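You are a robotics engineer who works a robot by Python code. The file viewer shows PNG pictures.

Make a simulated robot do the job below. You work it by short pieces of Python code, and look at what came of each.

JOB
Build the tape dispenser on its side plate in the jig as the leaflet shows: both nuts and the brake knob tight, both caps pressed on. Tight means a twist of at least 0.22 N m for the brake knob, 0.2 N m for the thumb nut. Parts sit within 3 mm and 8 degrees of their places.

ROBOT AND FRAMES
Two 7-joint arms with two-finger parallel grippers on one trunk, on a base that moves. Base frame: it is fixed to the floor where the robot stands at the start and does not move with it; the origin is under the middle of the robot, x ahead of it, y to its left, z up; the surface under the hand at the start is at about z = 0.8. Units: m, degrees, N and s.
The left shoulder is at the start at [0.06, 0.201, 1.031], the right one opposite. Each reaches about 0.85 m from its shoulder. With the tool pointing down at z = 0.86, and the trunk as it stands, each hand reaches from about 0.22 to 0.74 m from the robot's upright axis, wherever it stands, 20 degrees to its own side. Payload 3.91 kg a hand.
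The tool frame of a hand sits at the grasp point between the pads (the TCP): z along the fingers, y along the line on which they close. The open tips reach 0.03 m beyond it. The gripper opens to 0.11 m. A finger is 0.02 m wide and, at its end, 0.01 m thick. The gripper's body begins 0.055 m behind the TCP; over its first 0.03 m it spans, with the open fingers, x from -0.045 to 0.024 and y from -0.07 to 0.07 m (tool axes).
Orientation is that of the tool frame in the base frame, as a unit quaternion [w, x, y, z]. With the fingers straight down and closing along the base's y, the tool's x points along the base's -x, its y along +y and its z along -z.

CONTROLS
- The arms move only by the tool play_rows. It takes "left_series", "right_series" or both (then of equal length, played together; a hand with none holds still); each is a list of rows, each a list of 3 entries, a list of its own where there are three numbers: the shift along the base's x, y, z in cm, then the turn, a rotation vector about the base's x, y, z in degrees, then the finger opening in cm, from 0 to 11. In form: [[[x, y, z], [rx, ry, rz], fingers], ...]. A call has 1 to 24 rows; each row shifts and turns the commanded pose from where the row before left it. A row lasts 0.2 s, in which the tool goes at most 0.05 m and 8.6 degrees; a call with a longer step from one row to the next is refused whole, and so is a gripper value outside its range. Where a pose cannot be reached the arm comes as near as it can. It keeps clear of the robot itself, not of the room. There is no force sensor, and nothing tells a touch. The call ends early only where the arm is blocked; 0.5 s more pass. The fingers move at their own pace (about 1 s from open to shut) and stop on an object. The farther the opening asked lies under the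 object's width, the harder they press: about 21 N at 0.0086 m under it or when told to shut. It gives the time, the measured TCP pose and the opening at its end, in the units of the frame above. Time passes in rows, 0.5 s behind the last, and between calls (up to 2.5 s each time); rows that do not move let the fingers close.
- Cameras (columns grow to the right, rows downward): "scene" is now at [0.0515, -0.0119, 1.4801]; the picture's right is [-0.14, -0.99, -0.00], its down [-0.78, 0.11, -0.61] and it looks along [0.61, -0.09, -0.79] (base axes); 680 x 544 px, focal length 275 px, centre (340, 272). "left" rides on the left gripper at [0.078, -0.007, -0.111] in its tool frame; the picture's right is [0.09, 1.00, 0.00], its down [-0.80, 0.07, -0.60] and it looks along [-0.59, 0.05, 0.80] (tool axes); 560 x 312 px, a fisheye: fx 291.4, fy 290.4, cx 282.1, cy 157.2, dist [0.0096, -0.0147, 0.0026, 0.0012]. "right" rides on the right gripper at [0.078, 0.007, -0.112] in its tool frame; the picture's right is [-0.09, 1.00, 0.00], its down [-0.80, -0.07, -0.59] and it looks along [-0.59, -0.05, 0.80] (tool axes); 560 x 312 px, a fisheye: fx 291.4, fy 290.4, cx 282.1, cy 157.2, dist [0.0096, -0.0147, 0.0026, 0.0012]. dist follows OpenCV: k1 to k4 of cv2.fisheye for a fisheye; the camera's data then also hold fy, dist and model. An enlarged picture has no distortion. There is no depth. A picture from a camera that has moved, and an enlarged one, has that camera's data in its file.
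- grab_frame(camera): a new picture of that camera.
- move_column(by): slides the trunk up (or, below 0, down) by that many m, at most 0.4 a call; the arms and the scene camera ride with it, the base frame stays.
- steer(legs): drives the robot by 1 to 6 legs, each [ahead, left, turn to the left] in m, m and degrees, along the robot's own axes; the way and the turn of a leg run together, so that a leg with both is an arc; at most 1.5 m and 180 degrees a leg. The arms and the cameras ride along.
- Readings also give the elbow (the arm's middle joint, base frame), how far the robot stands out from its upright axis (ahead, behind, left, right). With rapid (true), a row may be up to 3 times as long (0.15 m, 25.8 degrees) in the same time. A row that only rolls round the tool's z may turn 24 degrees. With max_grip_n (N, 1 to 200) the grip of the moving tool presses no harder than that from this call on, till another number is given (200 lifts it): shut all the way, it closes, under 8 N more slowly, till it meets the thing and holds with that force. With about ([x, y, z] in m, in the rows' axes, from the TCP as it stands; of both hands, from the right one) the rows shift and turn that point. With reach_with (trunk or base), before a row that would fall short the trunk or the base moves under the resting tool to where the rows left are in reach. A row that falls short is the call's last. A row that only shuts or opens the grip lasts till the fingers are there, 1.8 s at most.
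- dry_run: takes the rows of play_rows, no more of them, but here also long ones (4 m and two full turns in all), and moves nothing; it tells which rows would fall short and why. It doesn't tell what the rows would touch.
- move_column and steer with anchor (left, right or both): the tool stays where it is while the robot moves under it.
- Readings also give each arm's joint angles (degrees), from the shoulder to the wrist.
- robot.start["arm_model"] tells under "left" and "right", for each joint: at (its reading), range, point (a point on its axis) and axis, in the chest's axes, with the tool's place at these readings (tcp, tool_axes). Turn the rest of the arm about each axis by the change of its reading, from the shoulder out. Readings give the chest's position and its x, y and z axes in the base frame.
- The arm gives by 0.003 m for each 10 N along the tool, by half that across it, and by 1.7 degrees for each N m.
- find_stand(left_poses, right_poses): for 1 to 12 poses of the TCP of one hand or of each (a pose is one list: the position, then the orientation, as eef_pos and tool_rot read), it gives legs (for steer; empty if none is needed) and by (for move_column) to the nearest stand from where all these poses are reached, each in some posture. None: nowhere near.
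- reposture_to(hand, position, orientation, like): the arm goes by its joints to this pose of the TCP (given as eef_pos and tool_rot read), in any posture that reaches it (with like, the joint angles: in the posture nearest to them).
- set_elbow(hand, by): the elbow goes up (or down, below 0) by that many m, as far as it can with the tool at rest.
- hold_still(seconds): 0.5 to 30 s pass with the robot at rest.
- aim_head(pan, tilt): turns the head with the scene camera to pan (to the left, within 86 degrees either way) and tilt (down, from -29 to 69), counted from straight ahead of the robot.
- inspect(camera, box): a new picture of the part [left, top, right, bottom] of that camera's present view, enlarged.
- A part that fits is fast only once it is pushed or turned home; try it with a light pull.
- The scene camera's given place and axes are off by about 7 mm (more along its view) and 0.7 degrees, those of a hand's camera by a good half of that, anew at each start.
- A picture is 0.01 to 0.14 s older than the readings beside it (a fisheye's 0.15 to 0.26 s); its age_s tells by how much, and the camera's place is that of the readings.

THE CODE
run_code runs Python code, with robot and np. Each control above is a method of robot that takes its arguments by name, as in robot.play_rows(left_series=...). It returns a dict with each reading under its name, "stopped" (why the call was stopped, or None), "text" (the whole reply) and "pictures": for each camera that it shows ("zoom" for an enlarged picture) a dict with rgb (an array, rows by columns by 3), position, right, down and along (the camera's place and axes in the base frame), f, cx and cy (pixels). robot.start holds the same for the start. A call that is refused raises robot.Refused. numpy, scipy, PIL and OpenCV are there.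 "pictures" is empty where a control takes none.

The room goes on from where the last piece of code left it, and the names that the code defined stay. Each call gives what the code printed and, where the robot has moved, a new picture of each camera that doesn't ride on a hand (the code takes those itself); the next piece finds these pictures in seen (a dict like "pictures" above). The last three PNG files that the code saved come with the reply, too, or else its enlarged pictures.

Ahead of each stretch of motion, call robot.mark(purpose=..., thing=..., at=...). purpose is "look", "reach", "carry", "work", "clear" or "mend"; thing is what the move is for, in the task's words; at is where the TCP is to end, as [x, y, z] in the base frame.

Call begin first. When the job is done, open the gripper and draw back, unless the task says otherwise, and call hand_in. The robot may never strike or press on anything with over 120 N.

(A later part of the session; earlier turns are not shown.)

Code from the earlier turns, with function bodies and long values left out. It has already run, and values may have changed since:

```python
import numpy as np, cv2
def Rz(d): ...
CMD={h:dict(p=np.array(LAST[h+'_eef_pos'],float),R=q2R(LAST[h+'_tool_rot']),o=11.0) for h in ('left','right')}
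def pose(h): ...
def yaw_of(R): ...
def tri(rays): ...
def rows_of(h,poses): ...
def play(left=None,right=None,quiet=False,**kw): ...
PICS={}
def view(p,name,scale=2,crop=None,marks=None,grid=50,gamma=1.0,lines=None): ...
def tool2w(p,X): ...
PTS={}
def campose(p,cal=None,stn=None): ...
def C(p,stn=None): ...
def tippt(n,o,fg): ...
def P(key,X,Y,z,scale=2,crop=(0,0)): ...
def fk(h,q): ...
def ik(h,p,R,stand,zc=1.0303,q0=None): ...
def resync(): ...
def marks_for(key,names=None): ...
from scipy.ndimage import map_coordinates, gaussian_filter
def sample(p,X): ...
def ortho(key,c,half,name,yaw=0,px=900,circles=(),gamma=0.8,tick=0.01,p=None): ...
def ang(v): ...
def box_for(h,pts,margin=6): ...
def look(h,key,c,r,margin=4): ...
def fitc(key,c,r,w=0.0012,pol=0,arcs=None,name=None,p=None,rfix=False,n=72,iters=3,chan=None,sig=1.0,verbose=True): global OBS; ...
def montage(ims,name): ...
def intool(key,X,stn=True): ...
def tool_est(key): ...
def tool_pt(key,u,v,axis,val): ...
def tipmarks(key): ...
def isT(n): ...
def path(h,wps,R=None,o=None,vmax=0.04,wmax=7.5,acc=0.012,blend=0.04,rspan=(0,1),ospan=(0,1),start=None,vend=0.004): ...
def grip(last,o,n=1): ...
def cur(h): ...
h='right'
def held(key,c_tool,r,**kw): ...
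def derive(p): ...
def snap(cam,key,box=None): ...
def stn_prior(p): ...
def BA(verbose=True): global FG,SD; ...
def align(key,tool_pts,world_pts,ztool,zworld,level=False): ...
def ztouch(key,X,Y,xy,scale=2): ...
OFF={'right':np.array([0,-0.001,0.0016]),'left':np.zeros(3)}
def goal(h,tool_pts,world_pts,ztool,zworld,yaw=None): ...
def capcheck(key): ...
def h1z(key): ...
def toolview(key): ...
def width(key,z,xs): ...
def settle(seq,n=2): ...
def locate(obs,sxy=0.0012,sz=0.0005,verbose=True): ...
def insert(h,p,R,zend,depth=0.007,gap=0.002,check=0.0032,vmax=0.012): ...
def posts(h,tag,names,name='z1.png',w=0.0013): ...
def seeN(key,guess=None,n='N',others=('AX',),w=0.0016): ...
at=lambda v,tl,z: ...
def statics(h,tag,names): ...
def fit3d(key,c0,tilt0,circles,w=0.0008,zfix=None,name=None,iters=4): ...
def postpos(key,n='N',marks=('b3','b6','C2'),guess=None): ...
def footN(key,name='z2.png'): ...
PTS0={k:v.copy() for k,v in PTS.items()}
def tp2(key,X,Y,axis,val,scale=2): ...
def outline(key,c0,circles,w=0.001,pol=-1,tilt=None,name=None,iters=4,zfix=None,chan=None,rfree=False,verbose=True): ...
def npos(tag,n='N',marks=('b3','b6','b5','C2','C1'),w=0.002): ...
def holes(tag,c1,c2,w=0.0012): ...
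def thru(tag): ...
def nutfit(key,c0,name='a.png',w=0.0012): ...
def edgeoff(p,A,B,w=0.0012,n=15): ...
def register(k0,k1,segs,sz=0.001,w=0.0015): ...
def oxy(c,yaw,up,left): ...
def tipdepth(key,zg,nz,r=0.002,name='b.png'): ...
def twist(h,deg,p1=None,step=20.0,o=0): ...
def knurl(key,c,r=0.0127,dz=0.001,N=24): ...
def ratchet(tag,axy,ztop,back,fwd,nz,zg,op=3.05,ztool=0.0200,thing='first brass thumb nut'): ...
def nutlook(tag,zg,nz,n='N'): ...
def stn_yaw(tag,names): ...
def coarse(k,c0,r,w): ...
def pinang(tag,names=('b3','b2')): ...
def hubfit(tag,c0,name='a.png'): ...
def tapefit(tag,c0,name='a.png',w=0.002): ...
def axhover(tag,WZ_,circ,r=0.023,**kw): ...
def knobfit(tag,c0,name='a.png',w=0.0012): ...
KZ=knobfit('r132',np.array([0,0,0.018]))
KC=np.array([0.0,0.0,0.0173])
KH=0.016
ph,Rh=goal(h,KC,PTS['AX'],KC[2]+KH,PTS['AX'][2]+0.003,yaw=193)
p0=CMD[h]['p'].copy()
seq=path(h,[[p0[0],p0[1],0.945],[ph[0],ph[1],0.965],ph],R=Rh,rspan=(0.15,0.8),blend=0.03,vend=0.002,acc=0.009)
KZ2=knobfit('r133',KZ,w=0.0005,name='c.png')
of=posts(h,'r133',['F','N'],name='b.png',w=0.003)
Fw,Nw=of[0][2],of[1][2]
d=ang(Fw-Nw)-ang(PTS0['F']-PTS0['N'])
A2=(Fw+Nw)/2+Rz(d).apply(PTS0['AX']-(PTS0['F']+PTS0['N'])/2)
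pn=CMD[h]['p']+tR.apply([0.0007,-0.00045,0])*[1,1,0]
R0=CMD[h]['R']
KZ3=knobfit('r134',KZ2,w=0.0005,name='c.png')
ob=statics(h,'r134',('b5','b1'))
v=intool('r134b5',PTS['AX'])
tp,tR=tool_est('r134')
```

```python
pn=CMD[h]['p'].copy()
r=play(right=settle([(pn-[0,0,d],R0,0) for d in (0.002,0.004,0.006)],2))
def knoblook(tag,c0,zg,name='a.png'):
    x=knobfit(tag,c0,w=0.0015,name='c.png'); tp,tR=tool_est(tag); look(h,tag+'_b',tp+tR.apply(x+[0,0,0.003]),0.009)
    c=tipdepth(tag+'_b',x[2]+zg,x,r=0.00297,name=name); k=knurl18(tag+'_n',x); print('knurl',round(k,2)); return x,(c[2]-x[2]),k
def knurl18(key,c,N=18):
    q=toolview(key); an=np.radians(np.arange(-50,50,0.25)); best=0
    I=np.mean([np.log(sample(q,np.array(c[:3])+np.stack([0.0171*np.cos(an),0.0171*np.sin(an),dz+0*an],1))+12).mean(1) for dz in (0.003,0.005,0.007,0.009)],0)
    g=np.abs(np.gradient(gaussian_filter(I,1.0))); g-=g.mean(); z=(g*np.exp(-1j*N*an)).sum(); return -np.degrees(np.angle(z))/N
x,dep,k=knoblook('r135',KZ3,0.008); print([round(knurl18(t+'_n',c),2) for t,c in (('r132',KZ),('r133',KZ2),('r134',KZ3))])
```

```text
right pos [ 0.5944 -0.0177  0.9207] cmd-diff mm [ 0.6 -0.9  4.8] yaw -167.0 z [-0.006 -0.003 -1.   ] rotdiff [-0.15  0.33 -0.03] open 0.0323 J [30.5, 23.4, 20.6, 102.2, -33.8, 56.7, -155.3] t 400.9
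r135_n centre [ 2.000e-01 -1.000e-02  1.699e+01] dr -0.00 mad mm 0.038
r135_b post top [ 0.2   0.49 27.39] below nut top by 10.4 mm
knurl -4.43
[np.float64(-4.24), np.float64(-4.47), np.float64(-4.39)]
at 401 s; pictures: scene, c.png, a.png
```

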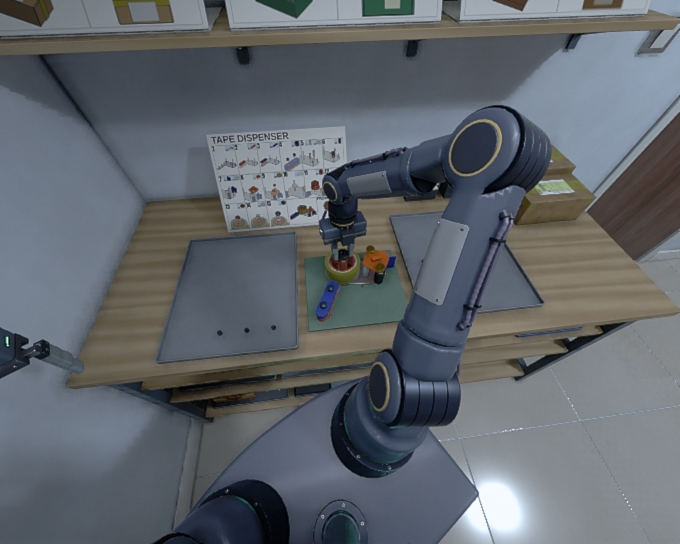

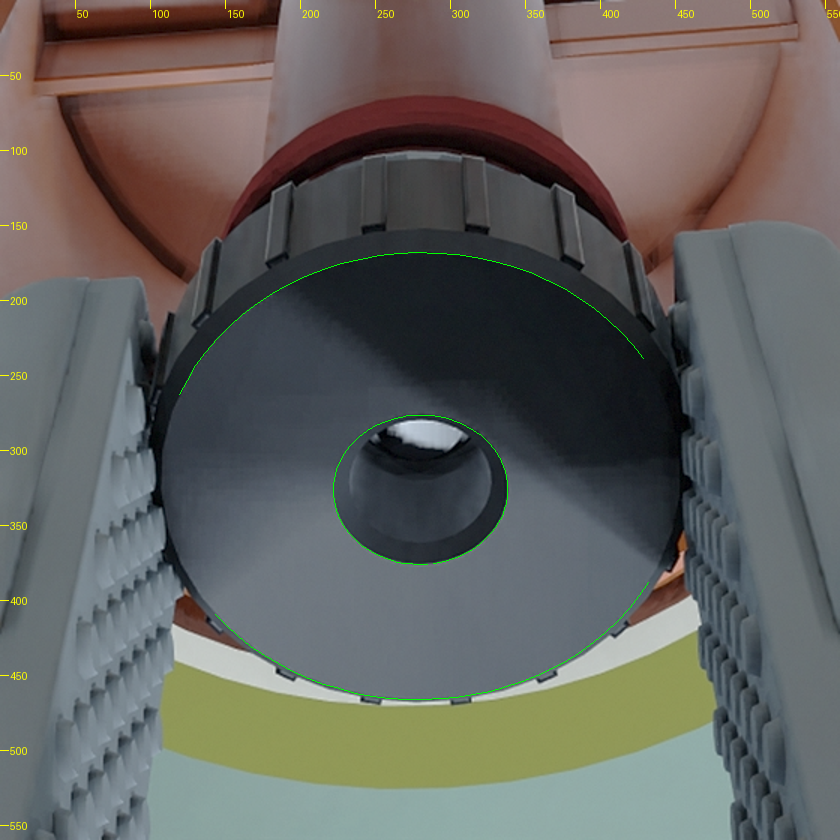

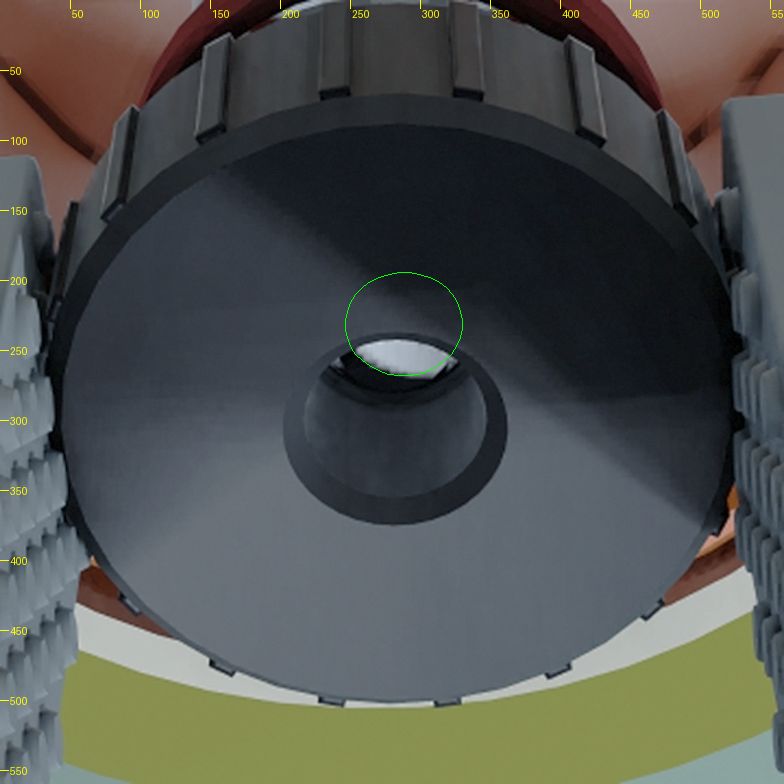

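```python
axK=np.array([0.5935,-0.0172]); seq=twist(h,-335,np.r_[axK,CMD[h]['p'][2]])
txt=robot.dry_run(right_series=rows_of(h,seq))['text']; print(txt[:300])
if txt.startswith('every'):
    robot.mark(purpose='work',thing='brake knob',at=[0.5935,-0.0172,0.917])
    r=play(right=settle(seq,2))
    x,dep,k=knoblook('r136',x,0.0075)
```

```text
every row is in reach
right pos [ 0.5945 -0.0178  0.9199] cmd-diff mm [ 1.  -0.6  4. ] yaw -141.6 z [-0.002 -0.005 -1.   ] rotdiff [-0.29  0.14  0.43] open 0.0323 J [-21.9, 29.6, -48.1, 102.4, 3.5, 49.6, 148.9] t 405.4
r136_n centre [ 2.600e-01 -1.000e-02  1.698e+01] dr -0.00 mad mm 0.025
r136_b post top [ 2.600e-01 -1.000e-02  2.488e+01] below nut top by 7.9 mm
knurl -4.21
at 405 s; pictures: scene, c.png, a.png
```

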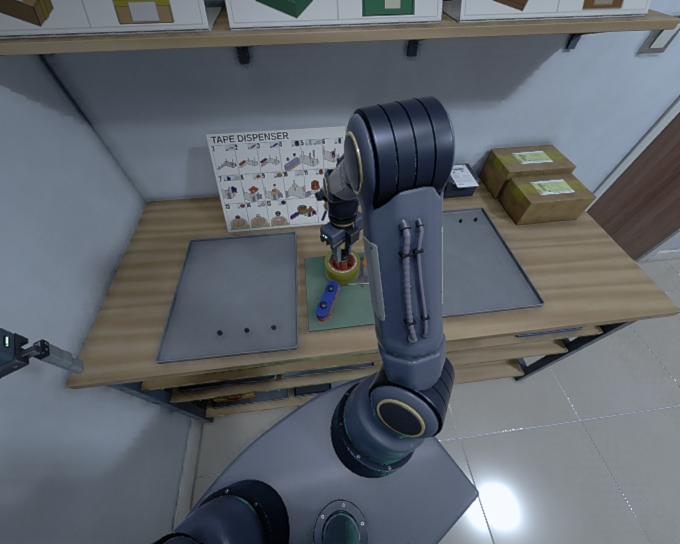

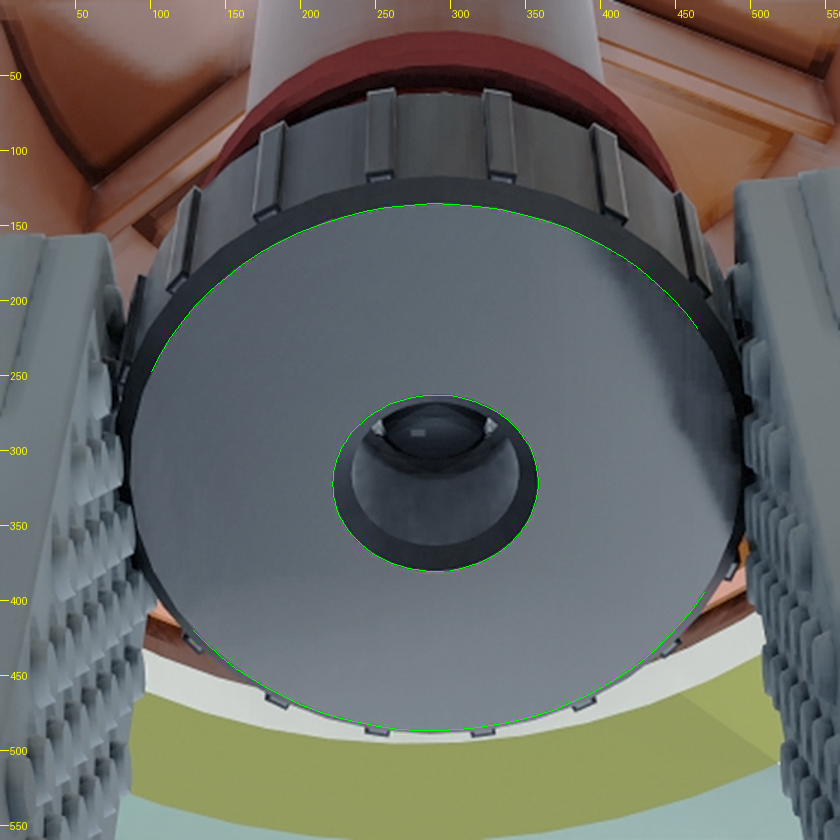

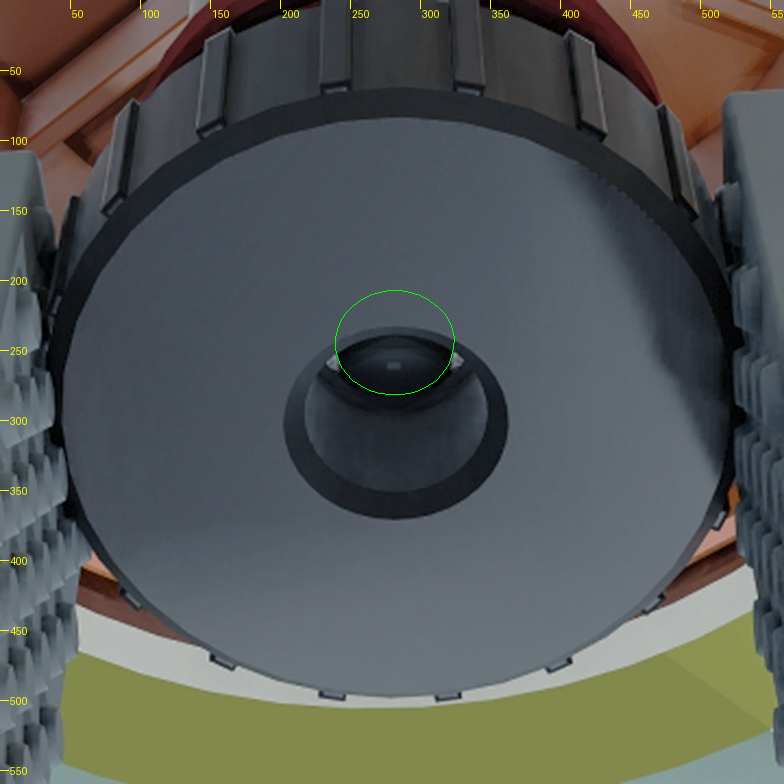

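```python
def kratchet(tag,dep,back,fwd,x,op=4.1):
    zc=PTS['AX'][2]+dep+0.017-OFF[h][2]; p=np.r_[axK,zc]
    robot.mark(purpose='work',thing='brake knob',at=[float(axK[0]),float(axK[1]),float(zc)])
    p0,R0,_=cur(h); seq=[(p,R0,0)] if np.linalg.norm(p-p0)>0.0015 else []
    q=seq[-1][0] if seq else p0
    seq+=[(q,R0,op)]; keep=dict(CMD[h]); CMD[h]=dict(p=q,R=R0,o=op); s2=twist(h,back,p,step=23,o=op); CMD[h]=keep
    r=play(right=seq+s2+grip(s2[-1],0,2))
    if r['stopped']: return None
    xa,da,ka=knoblook(tag+'a',np.array([0.0003,0,0.017]),dep,name='b.png')
    r=play(right=settle(twist(h,-fwd,p-[0,0,0.001]),2))
    xb,db,kb=knoblook(tag+'b',xa,dep-0.0012); print('advance %.2f mm, knurl moved %.1f'%((da-db)*1000,(kb-ka+10)%20-10)); return xb,db,kb
x,dep,k=kratchet('r137',0.0079,341,344,x)
```

```text
right pos [ 0.5943 -0.0183  0.9195] cmd-diff mm [ 0.8 -1.1  1.5] yaw -160.9 z [-0.01  -0.004 -1.   ] rotdiff [-0.21  0.55  0.11] open 0.0328 J [30.7, 23.6, 20.9, 102.2, -34.0, 56.8, -161.4] t 411.1
r137a_n centre [7.800e-01 1.000e-02 1.645e+01] dr -0.00 mad mm 0.026
r137a_b post top [ 0.78  0.41 24.85] below nut top by 8.4 mm
knurl -3.34
right pos [ 0.594  -0.0193  0.9184] cmd-diff mm [ 0.5 -2.1  1.4] yaw -145.0 z [-0.004 -0.001 -1.   ] rotdiff [-0.07  0.22  0.02] open 0.0329 J [-22.6, 30.1, -49.3, 102.5, 4.7, 49.5, 151.0] t 416.0
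r137b_n centre [ 7.700e-01 -1.000e-02  1.664e+01] dr -0.00 mad mm 0.013
r137b_b post top [ 7.700e-01 -1.000e-02  2.324e+01] below nut top by 6.6 mm
knurl -3.36
advance 1.80 mm, knurl moved -0.0
at 416 s; pictures: scene, b.png, c.png, a.png
```

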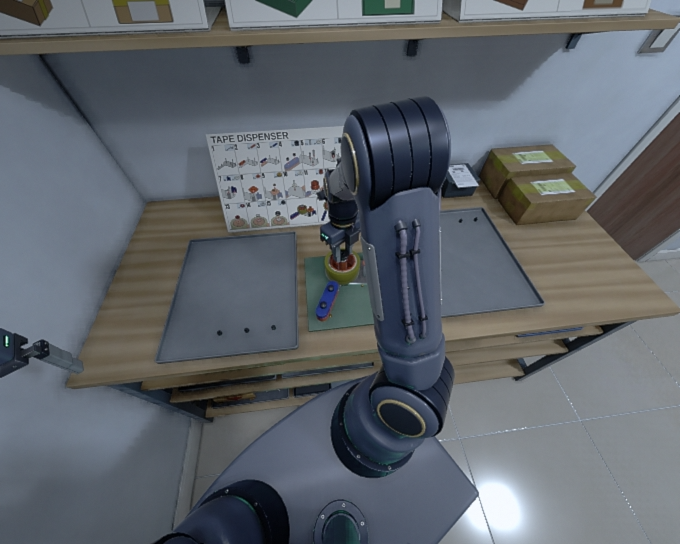

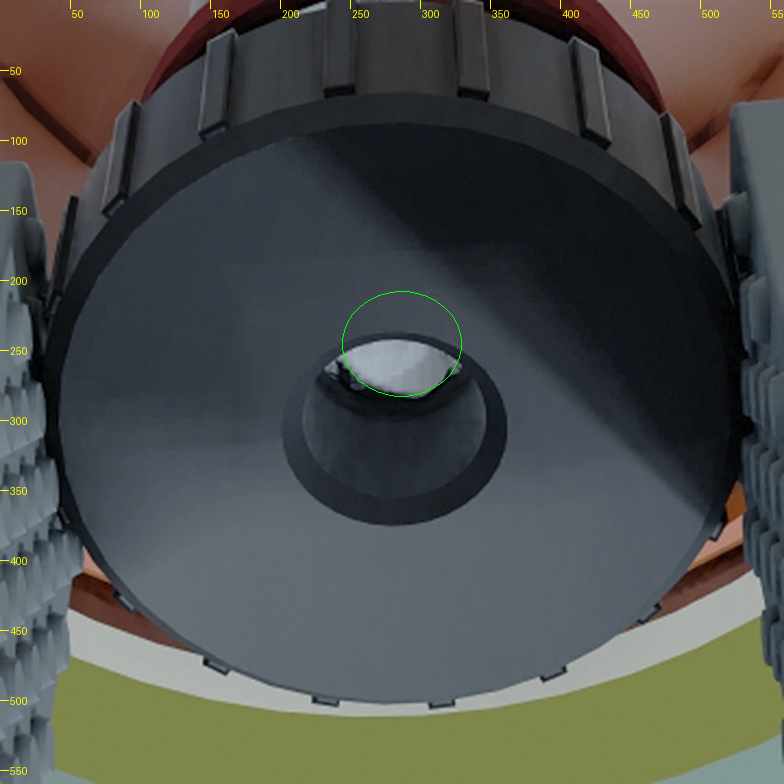

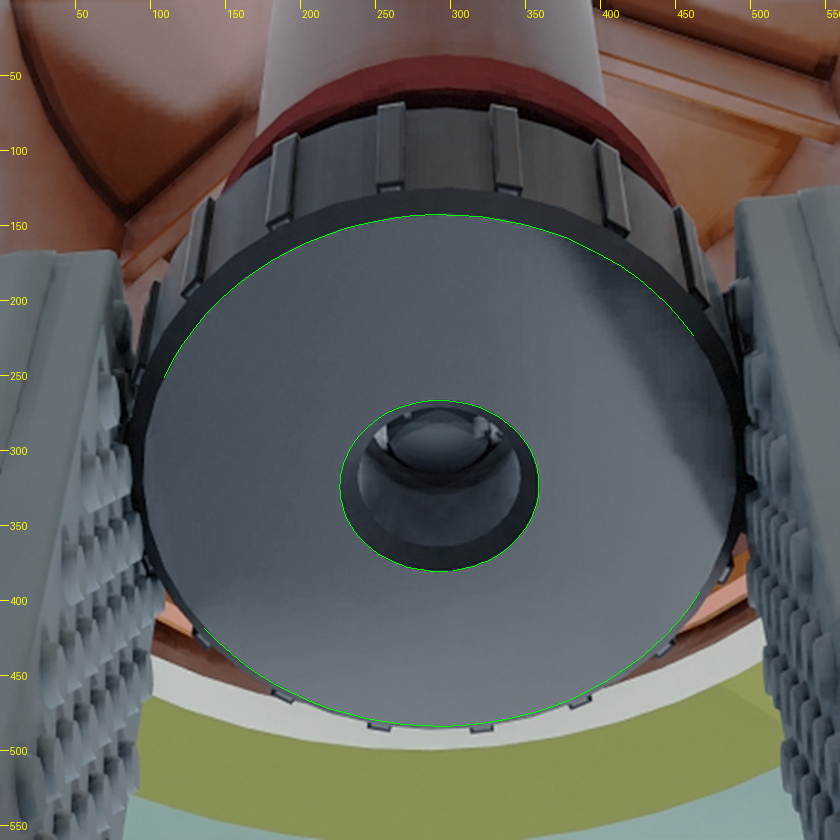

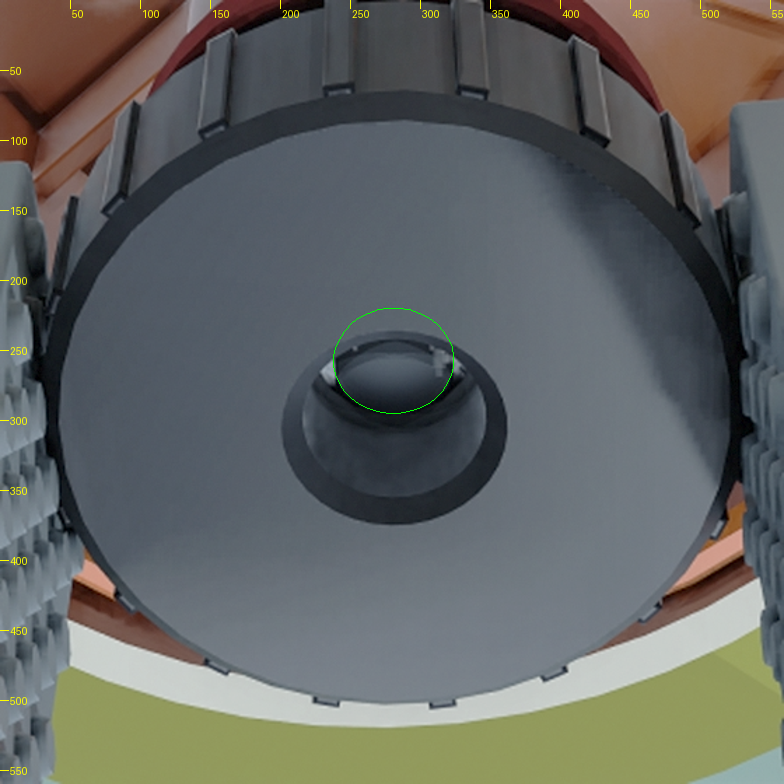

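```python
x,dep,k=kratchet('r138',dep,344,344,x)
```

```text
right pos [ 0.5934 -0.0185  0.9187] cmd-diff mm [-0.1 -1.3  2. ] yaw -160.9 z [-0.006  0.001 -1.   ] rotdiff [0.06 0.36 0.11] open 0.0325 J [30.7, 23.4, 20.9, 102.6, -33.9, 56.3, -161.5] t 421.6
r138a_n centre [ 1.52  0.   17.03] dr -0.00 mad mm 0.025
r138a_b post top [ 1.52  0.1  23.63] below nut top by 6.6 mm
knurl 0.52
right pos [ 0.594  -0.0179  0.9163] cmd-diff mm [ 0.5 -0.7  0.6] yaw -145.2 z [-0.005 -0.006 -1.   ] rotdiff [-0.32  0.26 -0.2 ] open 0.0325 J [-22.5, 30.3, -49.0, 102.6, 4.6, 49.3, 151.6] t 426.1
r138b_n centre [ 1.54  0.03 16.99] dr -0.00 mad mm 0.013
r138b_b post top [ 1.54  0.03 22.49] below nut top by 5.5 mm
knurl 0.88
advance 1.10 mm, knurl moved 0.4
at 426 s; pictures: scene, b.png, c.png, a.png
```

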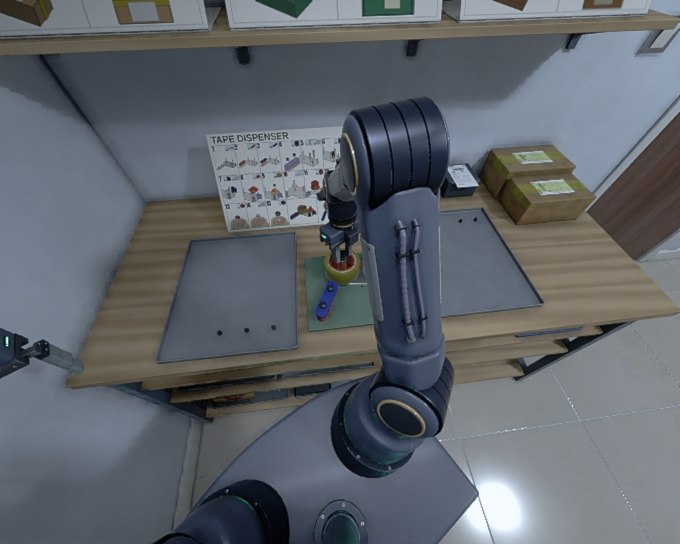

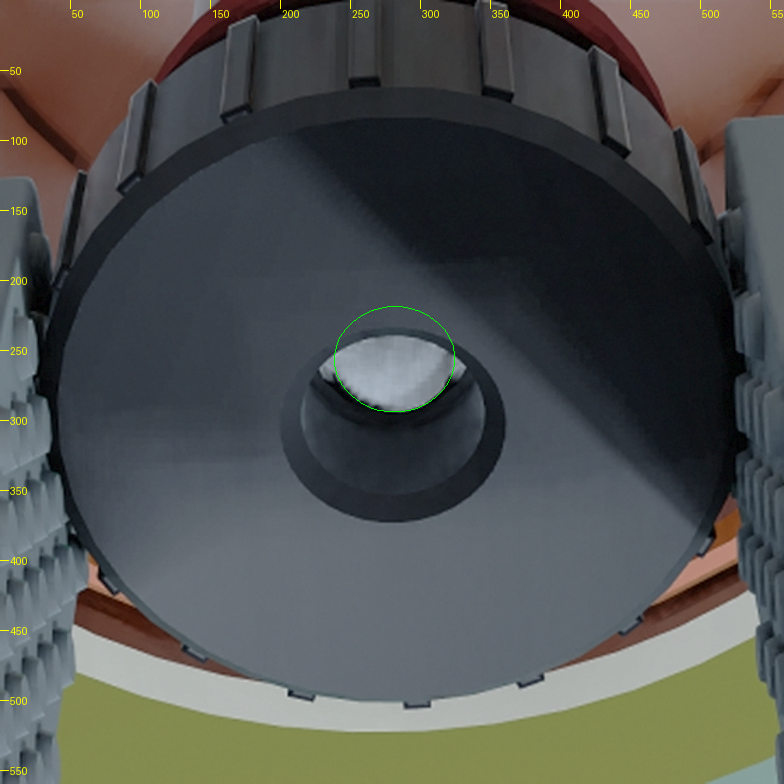

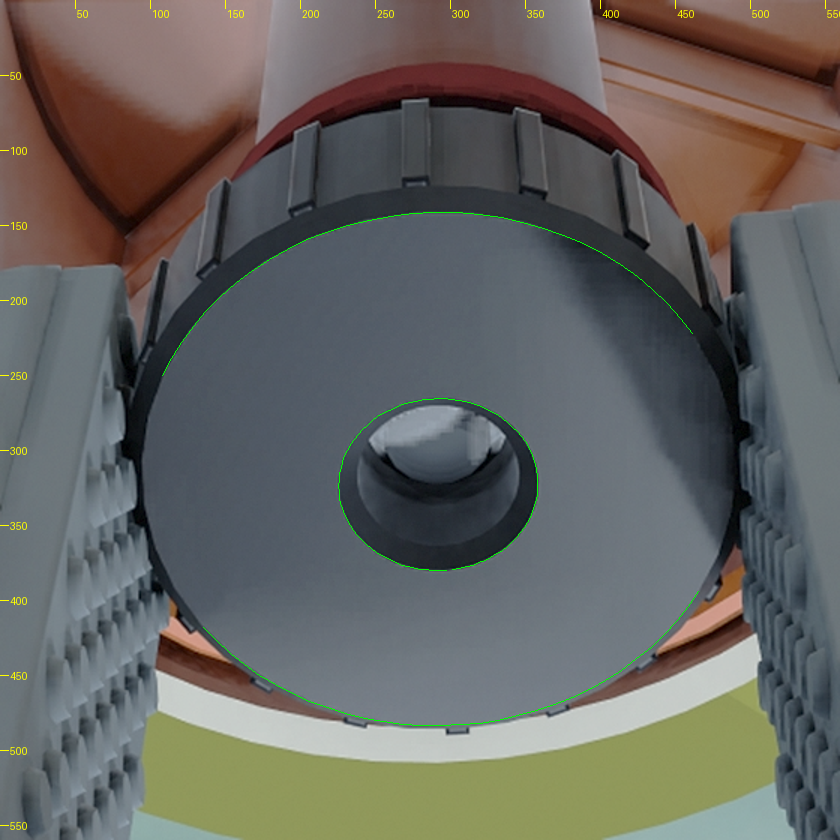

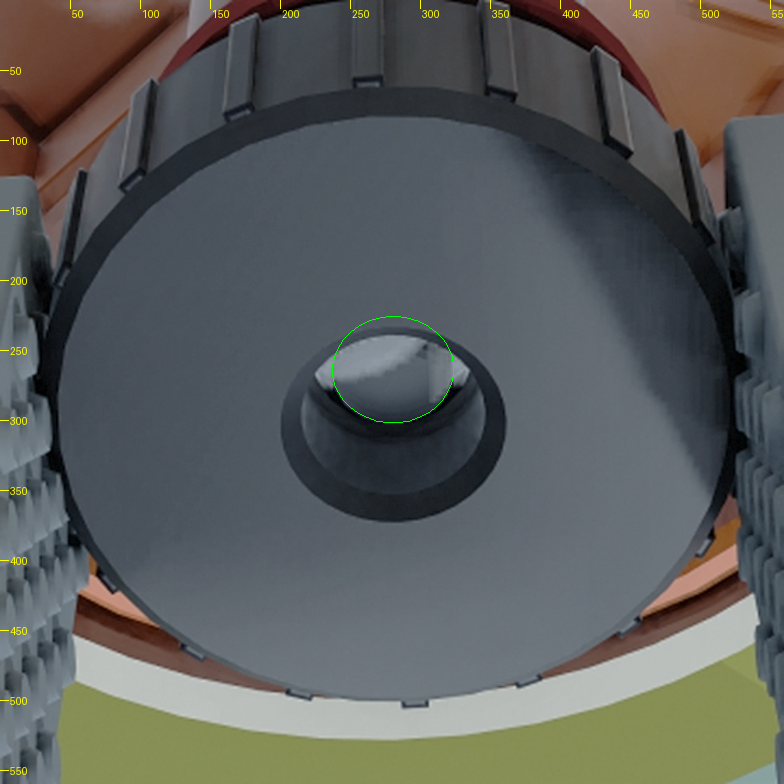

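```python
axK=axK+[0.0006,0.0002]
x,dep,k=kratchet('r139',dep,344,344,x)
```

```text
right pos [ 0.5949 -0.0176  0.9173] cmd-diff mm [ 0.8 -0.6  1.7] yaw -160.9 z [-0.005 -0.005 -1.   ] rotdiff [-0.28  0.3   0.11] open 0.0328 J [30.9, 23.9, 21.3, 102.4, -34.6, 56.4, -160.7] t 431.5
r139a_n centre [ 0.75  0.03 17.43] dr -0.00 mad mm 0.025
r139a_b post top [ 0.75 -0.07 22.73] below nut top by 5.3 mm
knurl 5.07
right pos [ 0.5933 -0.0174  0.9161] cmd-diff mm [-0.8 -0.4  1.5] yaw -145.0 z [-0.001 -0.004 -1.   ] rotdiff [-0.25  0.04  0.02] open 0.0328 J [-22.3, 30.3, -48.9, 102.6, 4.6, 49.0, 151.3] t 436.0
r139b_n centre [ 0.71 -0.02 17.68] dr -0.00 mad mm 0.013
r139b_b post top [ 7.100e-01 -2.000e-02  2.178e+01] below nut top by 4.1 mm
knurl 5.27
advance 1.20 mm, knurl moved 0.2
at 436 s; pictures: scene, b.png, c.png, a.png
```

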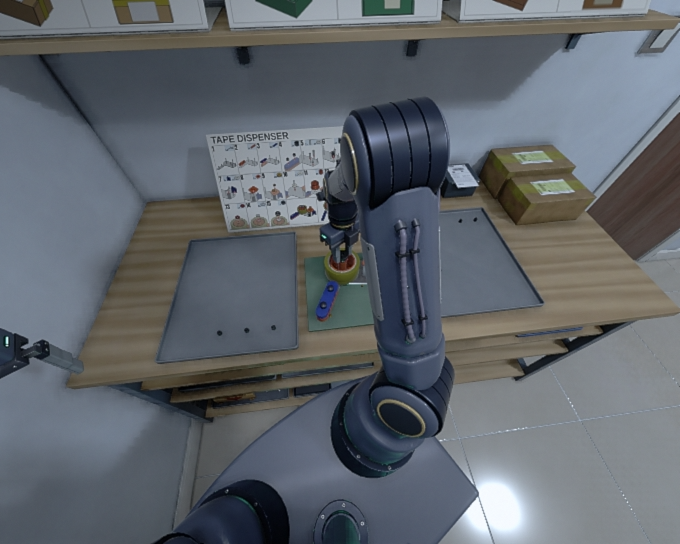

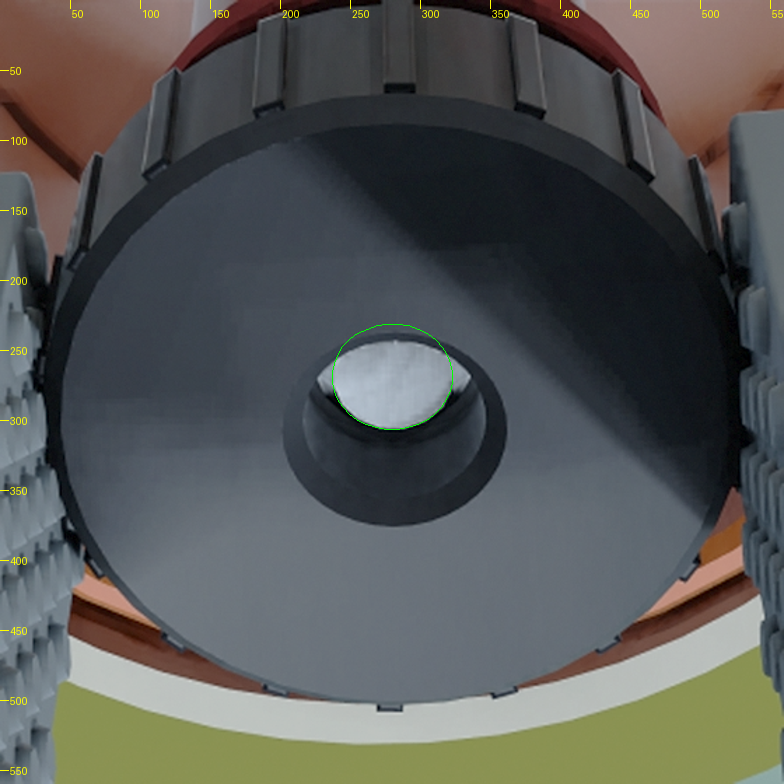

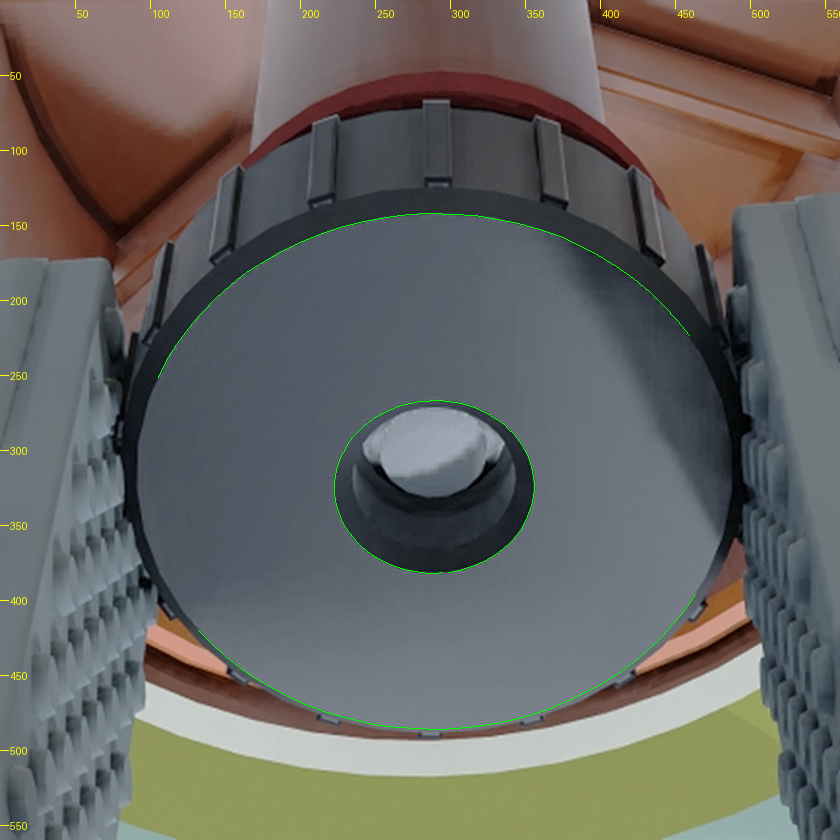

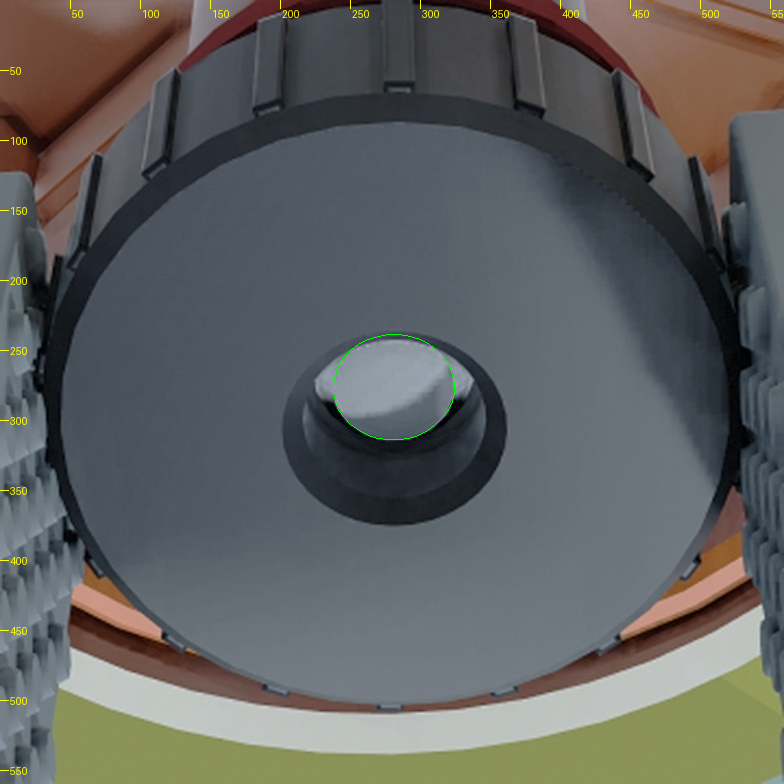

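```python
x,dep,k=kratchet('r140',dep,344,300,x)
```

```text
right pos [ 0.5931 -0.0177  0.9161] cmd-diff mm [-1.  -0.7  1.9] yaw -160.7 z [-0.005 -0.007 -1.   ] rotdiff [-0.4   0.28  0.34] open 0.0324 J [31.1, 24.0, 21.6, 102.5, -35.0, 56.4, -160.6] t 441.6
r140a_n centre [ 1.16  0.04 17.36] dr -0.00 mad mm 0.024
r140a_b post top [ 1.16  0.04 21.46] below nut top by 4.1 mm
knurl 9.49
right pos [ 0.5937 -0.0168  0.916 ] cmd-diff mm [-0.4  0.2  2.8] yaw -100.4 z [-0.004 -0.008 -1.   ] rotdiff [-0.47  0.21  0.61] open 0.0329 J [-14.6, 27.1, -37.6, 102.6, -4.3, 49.0, 114.3] t 445.7
r140b_n centre [-0.03 -0.   16.4 ] dr -0.00 mad mm 0.025
r140b_b post top [-0.03 -0.   20.2 ] below nut top by 3.8 mm
knurl 5.05
advance 0.30 mm, knurl moved -4.4
at 446 s; pictures: scene, b.png, c.png, a.png
```

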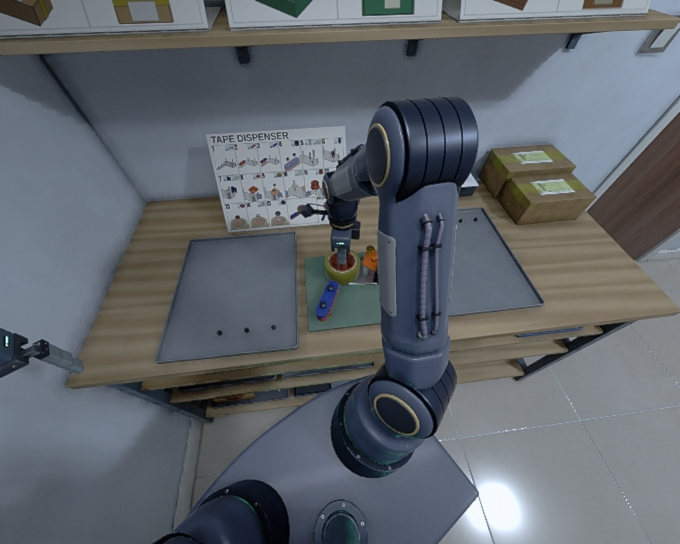

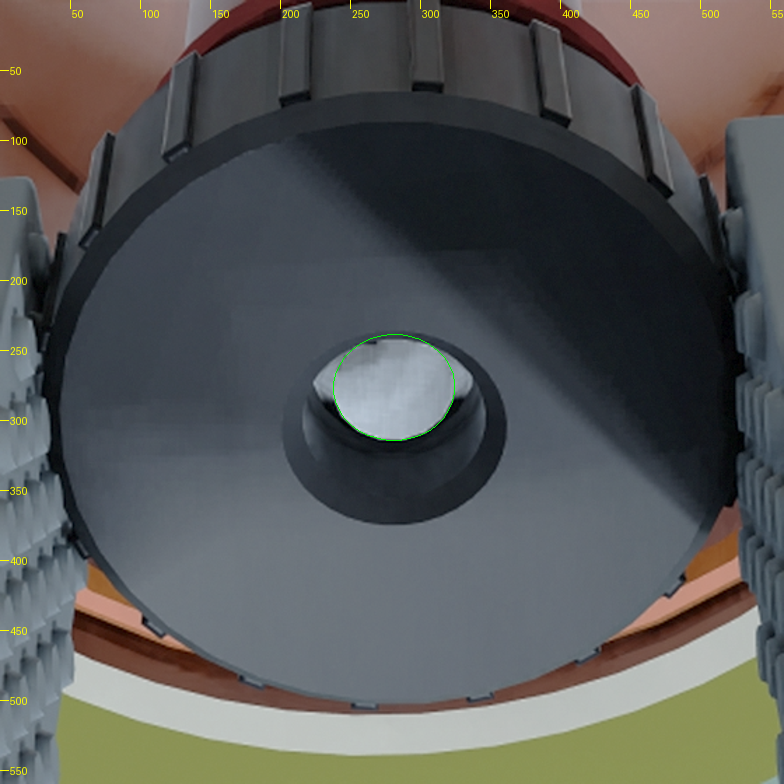

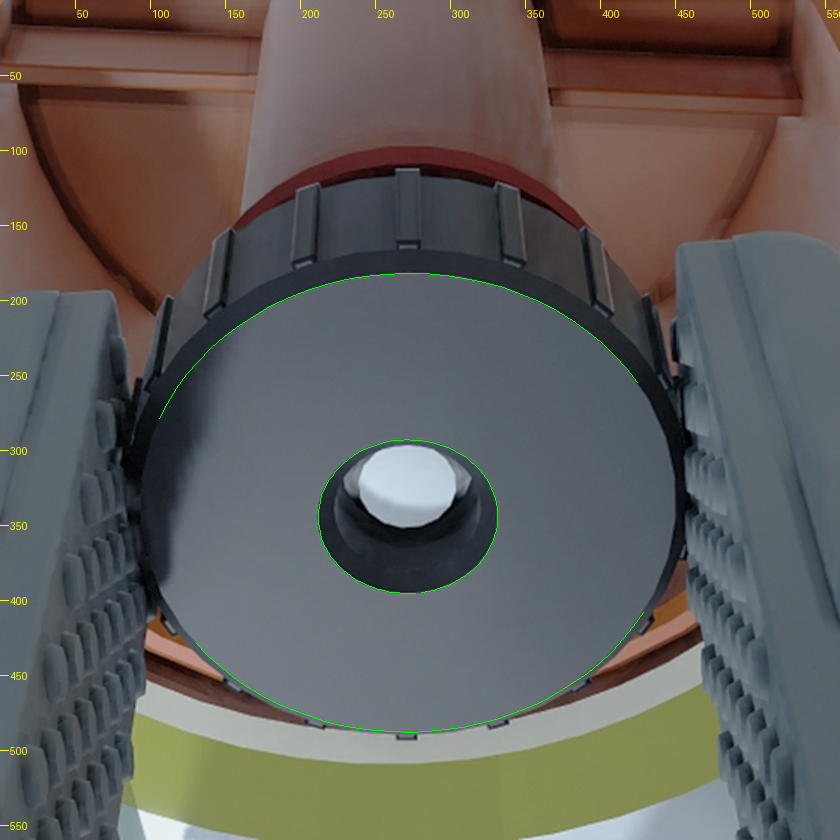

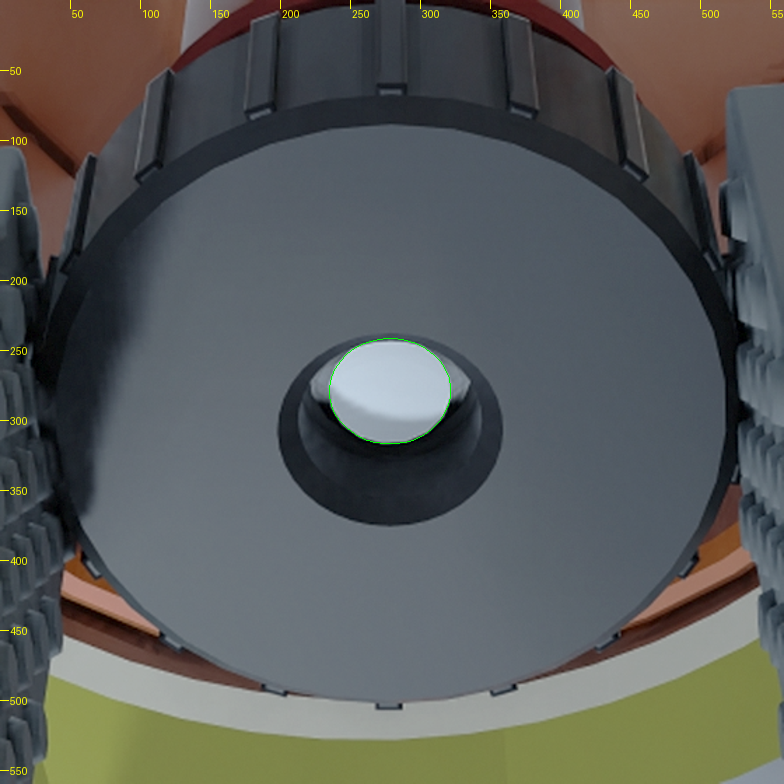

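```python
snap(h,'r141'); yaw0=yaw_of(pose(h)[1])
p0=CMD[h]['p'].copy()
robot.mark(purpose='clear',thing='brake knob',at=[float(p0[0]),float(p0[1]),1.0])
r=play(right=grip(cur(h),4.4,2))
snap(h,'r142'); print('reading spring-back',yaw_of(pose(h)[1])-yaw0)
# spring-back from the still surroundings in the two wide pictures
def plane(key,z,c,half=0.2,px=900):
    p=C(key); g=np.linspace(-half,half,px); return g
import cv2
A=np.asarray(PICS['r141']['rgb']).astype(np.uint8); B=np.asarray(PICS['r142']['rgb']).astype(np.uint8)
ga,gb=[cv2.resize(cv2.cvtColor(I,cv2.COLOR_RGB2GRAY),None,fx=2,fy=2,interpolation=cv2.INTER_CUBIC) for I in (A,B)]
m=np.zeros_like(ga); m[:360,:330]=255; m[:360,830:]=255
pa_=cv2.goodFeaturesToTrack(ga,200,0.02,8,mask=m); pb_,st,_=cv2.calcOpticalFlowPyrLK(ga,gb,pa_,None,winSize=(21,21)); ok=st[:,0]==1
Xa=np.array([intool('r141',P('r141',u,v,0.81)) for u,v in pa_[ok,0]]); Xb=np.array([intool('r142',P('r142',u,v,0.81)) for u,v in pb_[ok,0]])
sel=np.linalg.norm(Xa[:,:2],axis=1)<0.35
M,inl=cv2.estimateAffinePartial2D(Xa[sel,:2].astype(np.float32)*1000,Xb[sel,:2].astype(np.float32)*1000,ransacReprojThreshold=0.6); sb=np.degrees(np.arctan2(M[1,0],M[0,0])); print('picture spring-back',sb,'inliers',inl.sum(),'-> N m',abs(sb)/1.7)
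view('r142','a.png',2,gamma=0.7)
```

```text
right pos [ 0.5941 -0.0165  0.9156] cmd-diff mm [-0.   0.5  2.4] yaw -101.0 z [ 0.003 -0.01  -1.   ] rotdiff [-0.59 -0.19 -0.03] open 0.0438 J [-14.9, 27.0, -37.8, 102.9, -4.4, 48.4, 115.0] t 447.1
reading spring-back -0.6435032939356233
picture spring-back -0.629020333056367 inliers 41 -> N m 0.37001196062139236
at 447 s; pictures: scene, a.png
```

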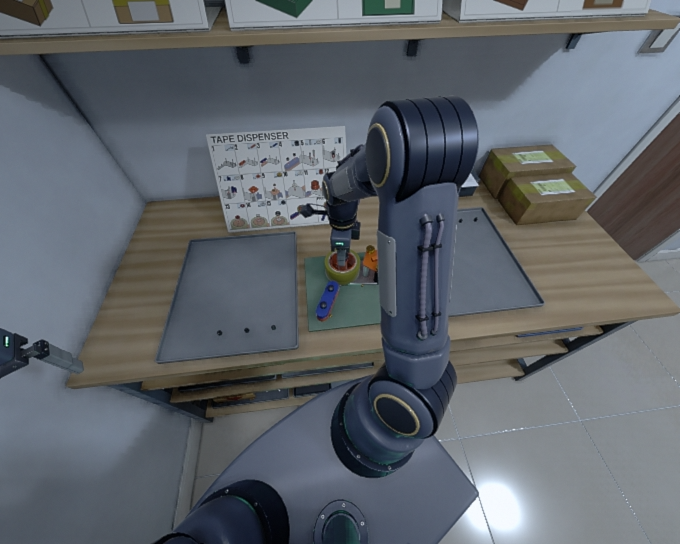

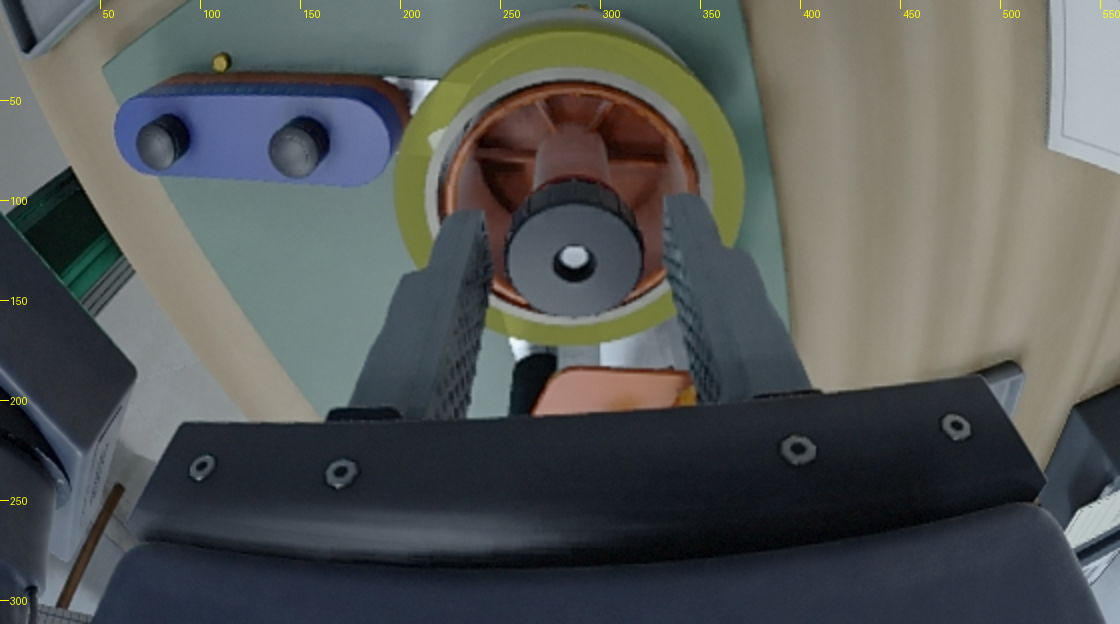

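```python
look(h,'r142_c',[PTS['H1'],PTS['H2']],0.024); view('r142_c','c.png',1.6,gamma=0.7)
pe=np.array([0.42,-0.20,1.03])
robot.mark(purpose='clear',thing='tape dispenser',at=[0.42,-0.20,1.03])
seq=path(h,[[p0[0],p0[1],1.0],pe],R=[0,0,np.radians(101+20)],o=11,rspan=(0.15,1),ospan=(0.15,0.8),blend=0.03,wmax=8.3)
print(robot.dry_run(right_series=rows_of(h,seq))['text'][:200],len(seq))
r=play(right=settle(seq))
snap('scene','s143'); snap('scene','s143_z',[300,232,410,332]); view('s143_z','a.png',1.6,gamma=0.8,grid=0)
snap(h,'r143'); view('r143','b.png',2,gamma=0.8,grid=0)
```

```text
every row is in reach 19
right pos [ 0.4194 -0.201   1.0309] cmd-diff mm [-0.6 -1.   0.9] yaw 19.9 z [ 0.004  0.001 -1.   ] rotdiff [ 0.04 -0.23 -0.08] open 0.1087 J [-19.9, -33.7, -36.7, 121.4, -39.3, 83.1, 0.9] t 451.4
at 451 s; pictures: scene, c.png, a.png, b.png
```

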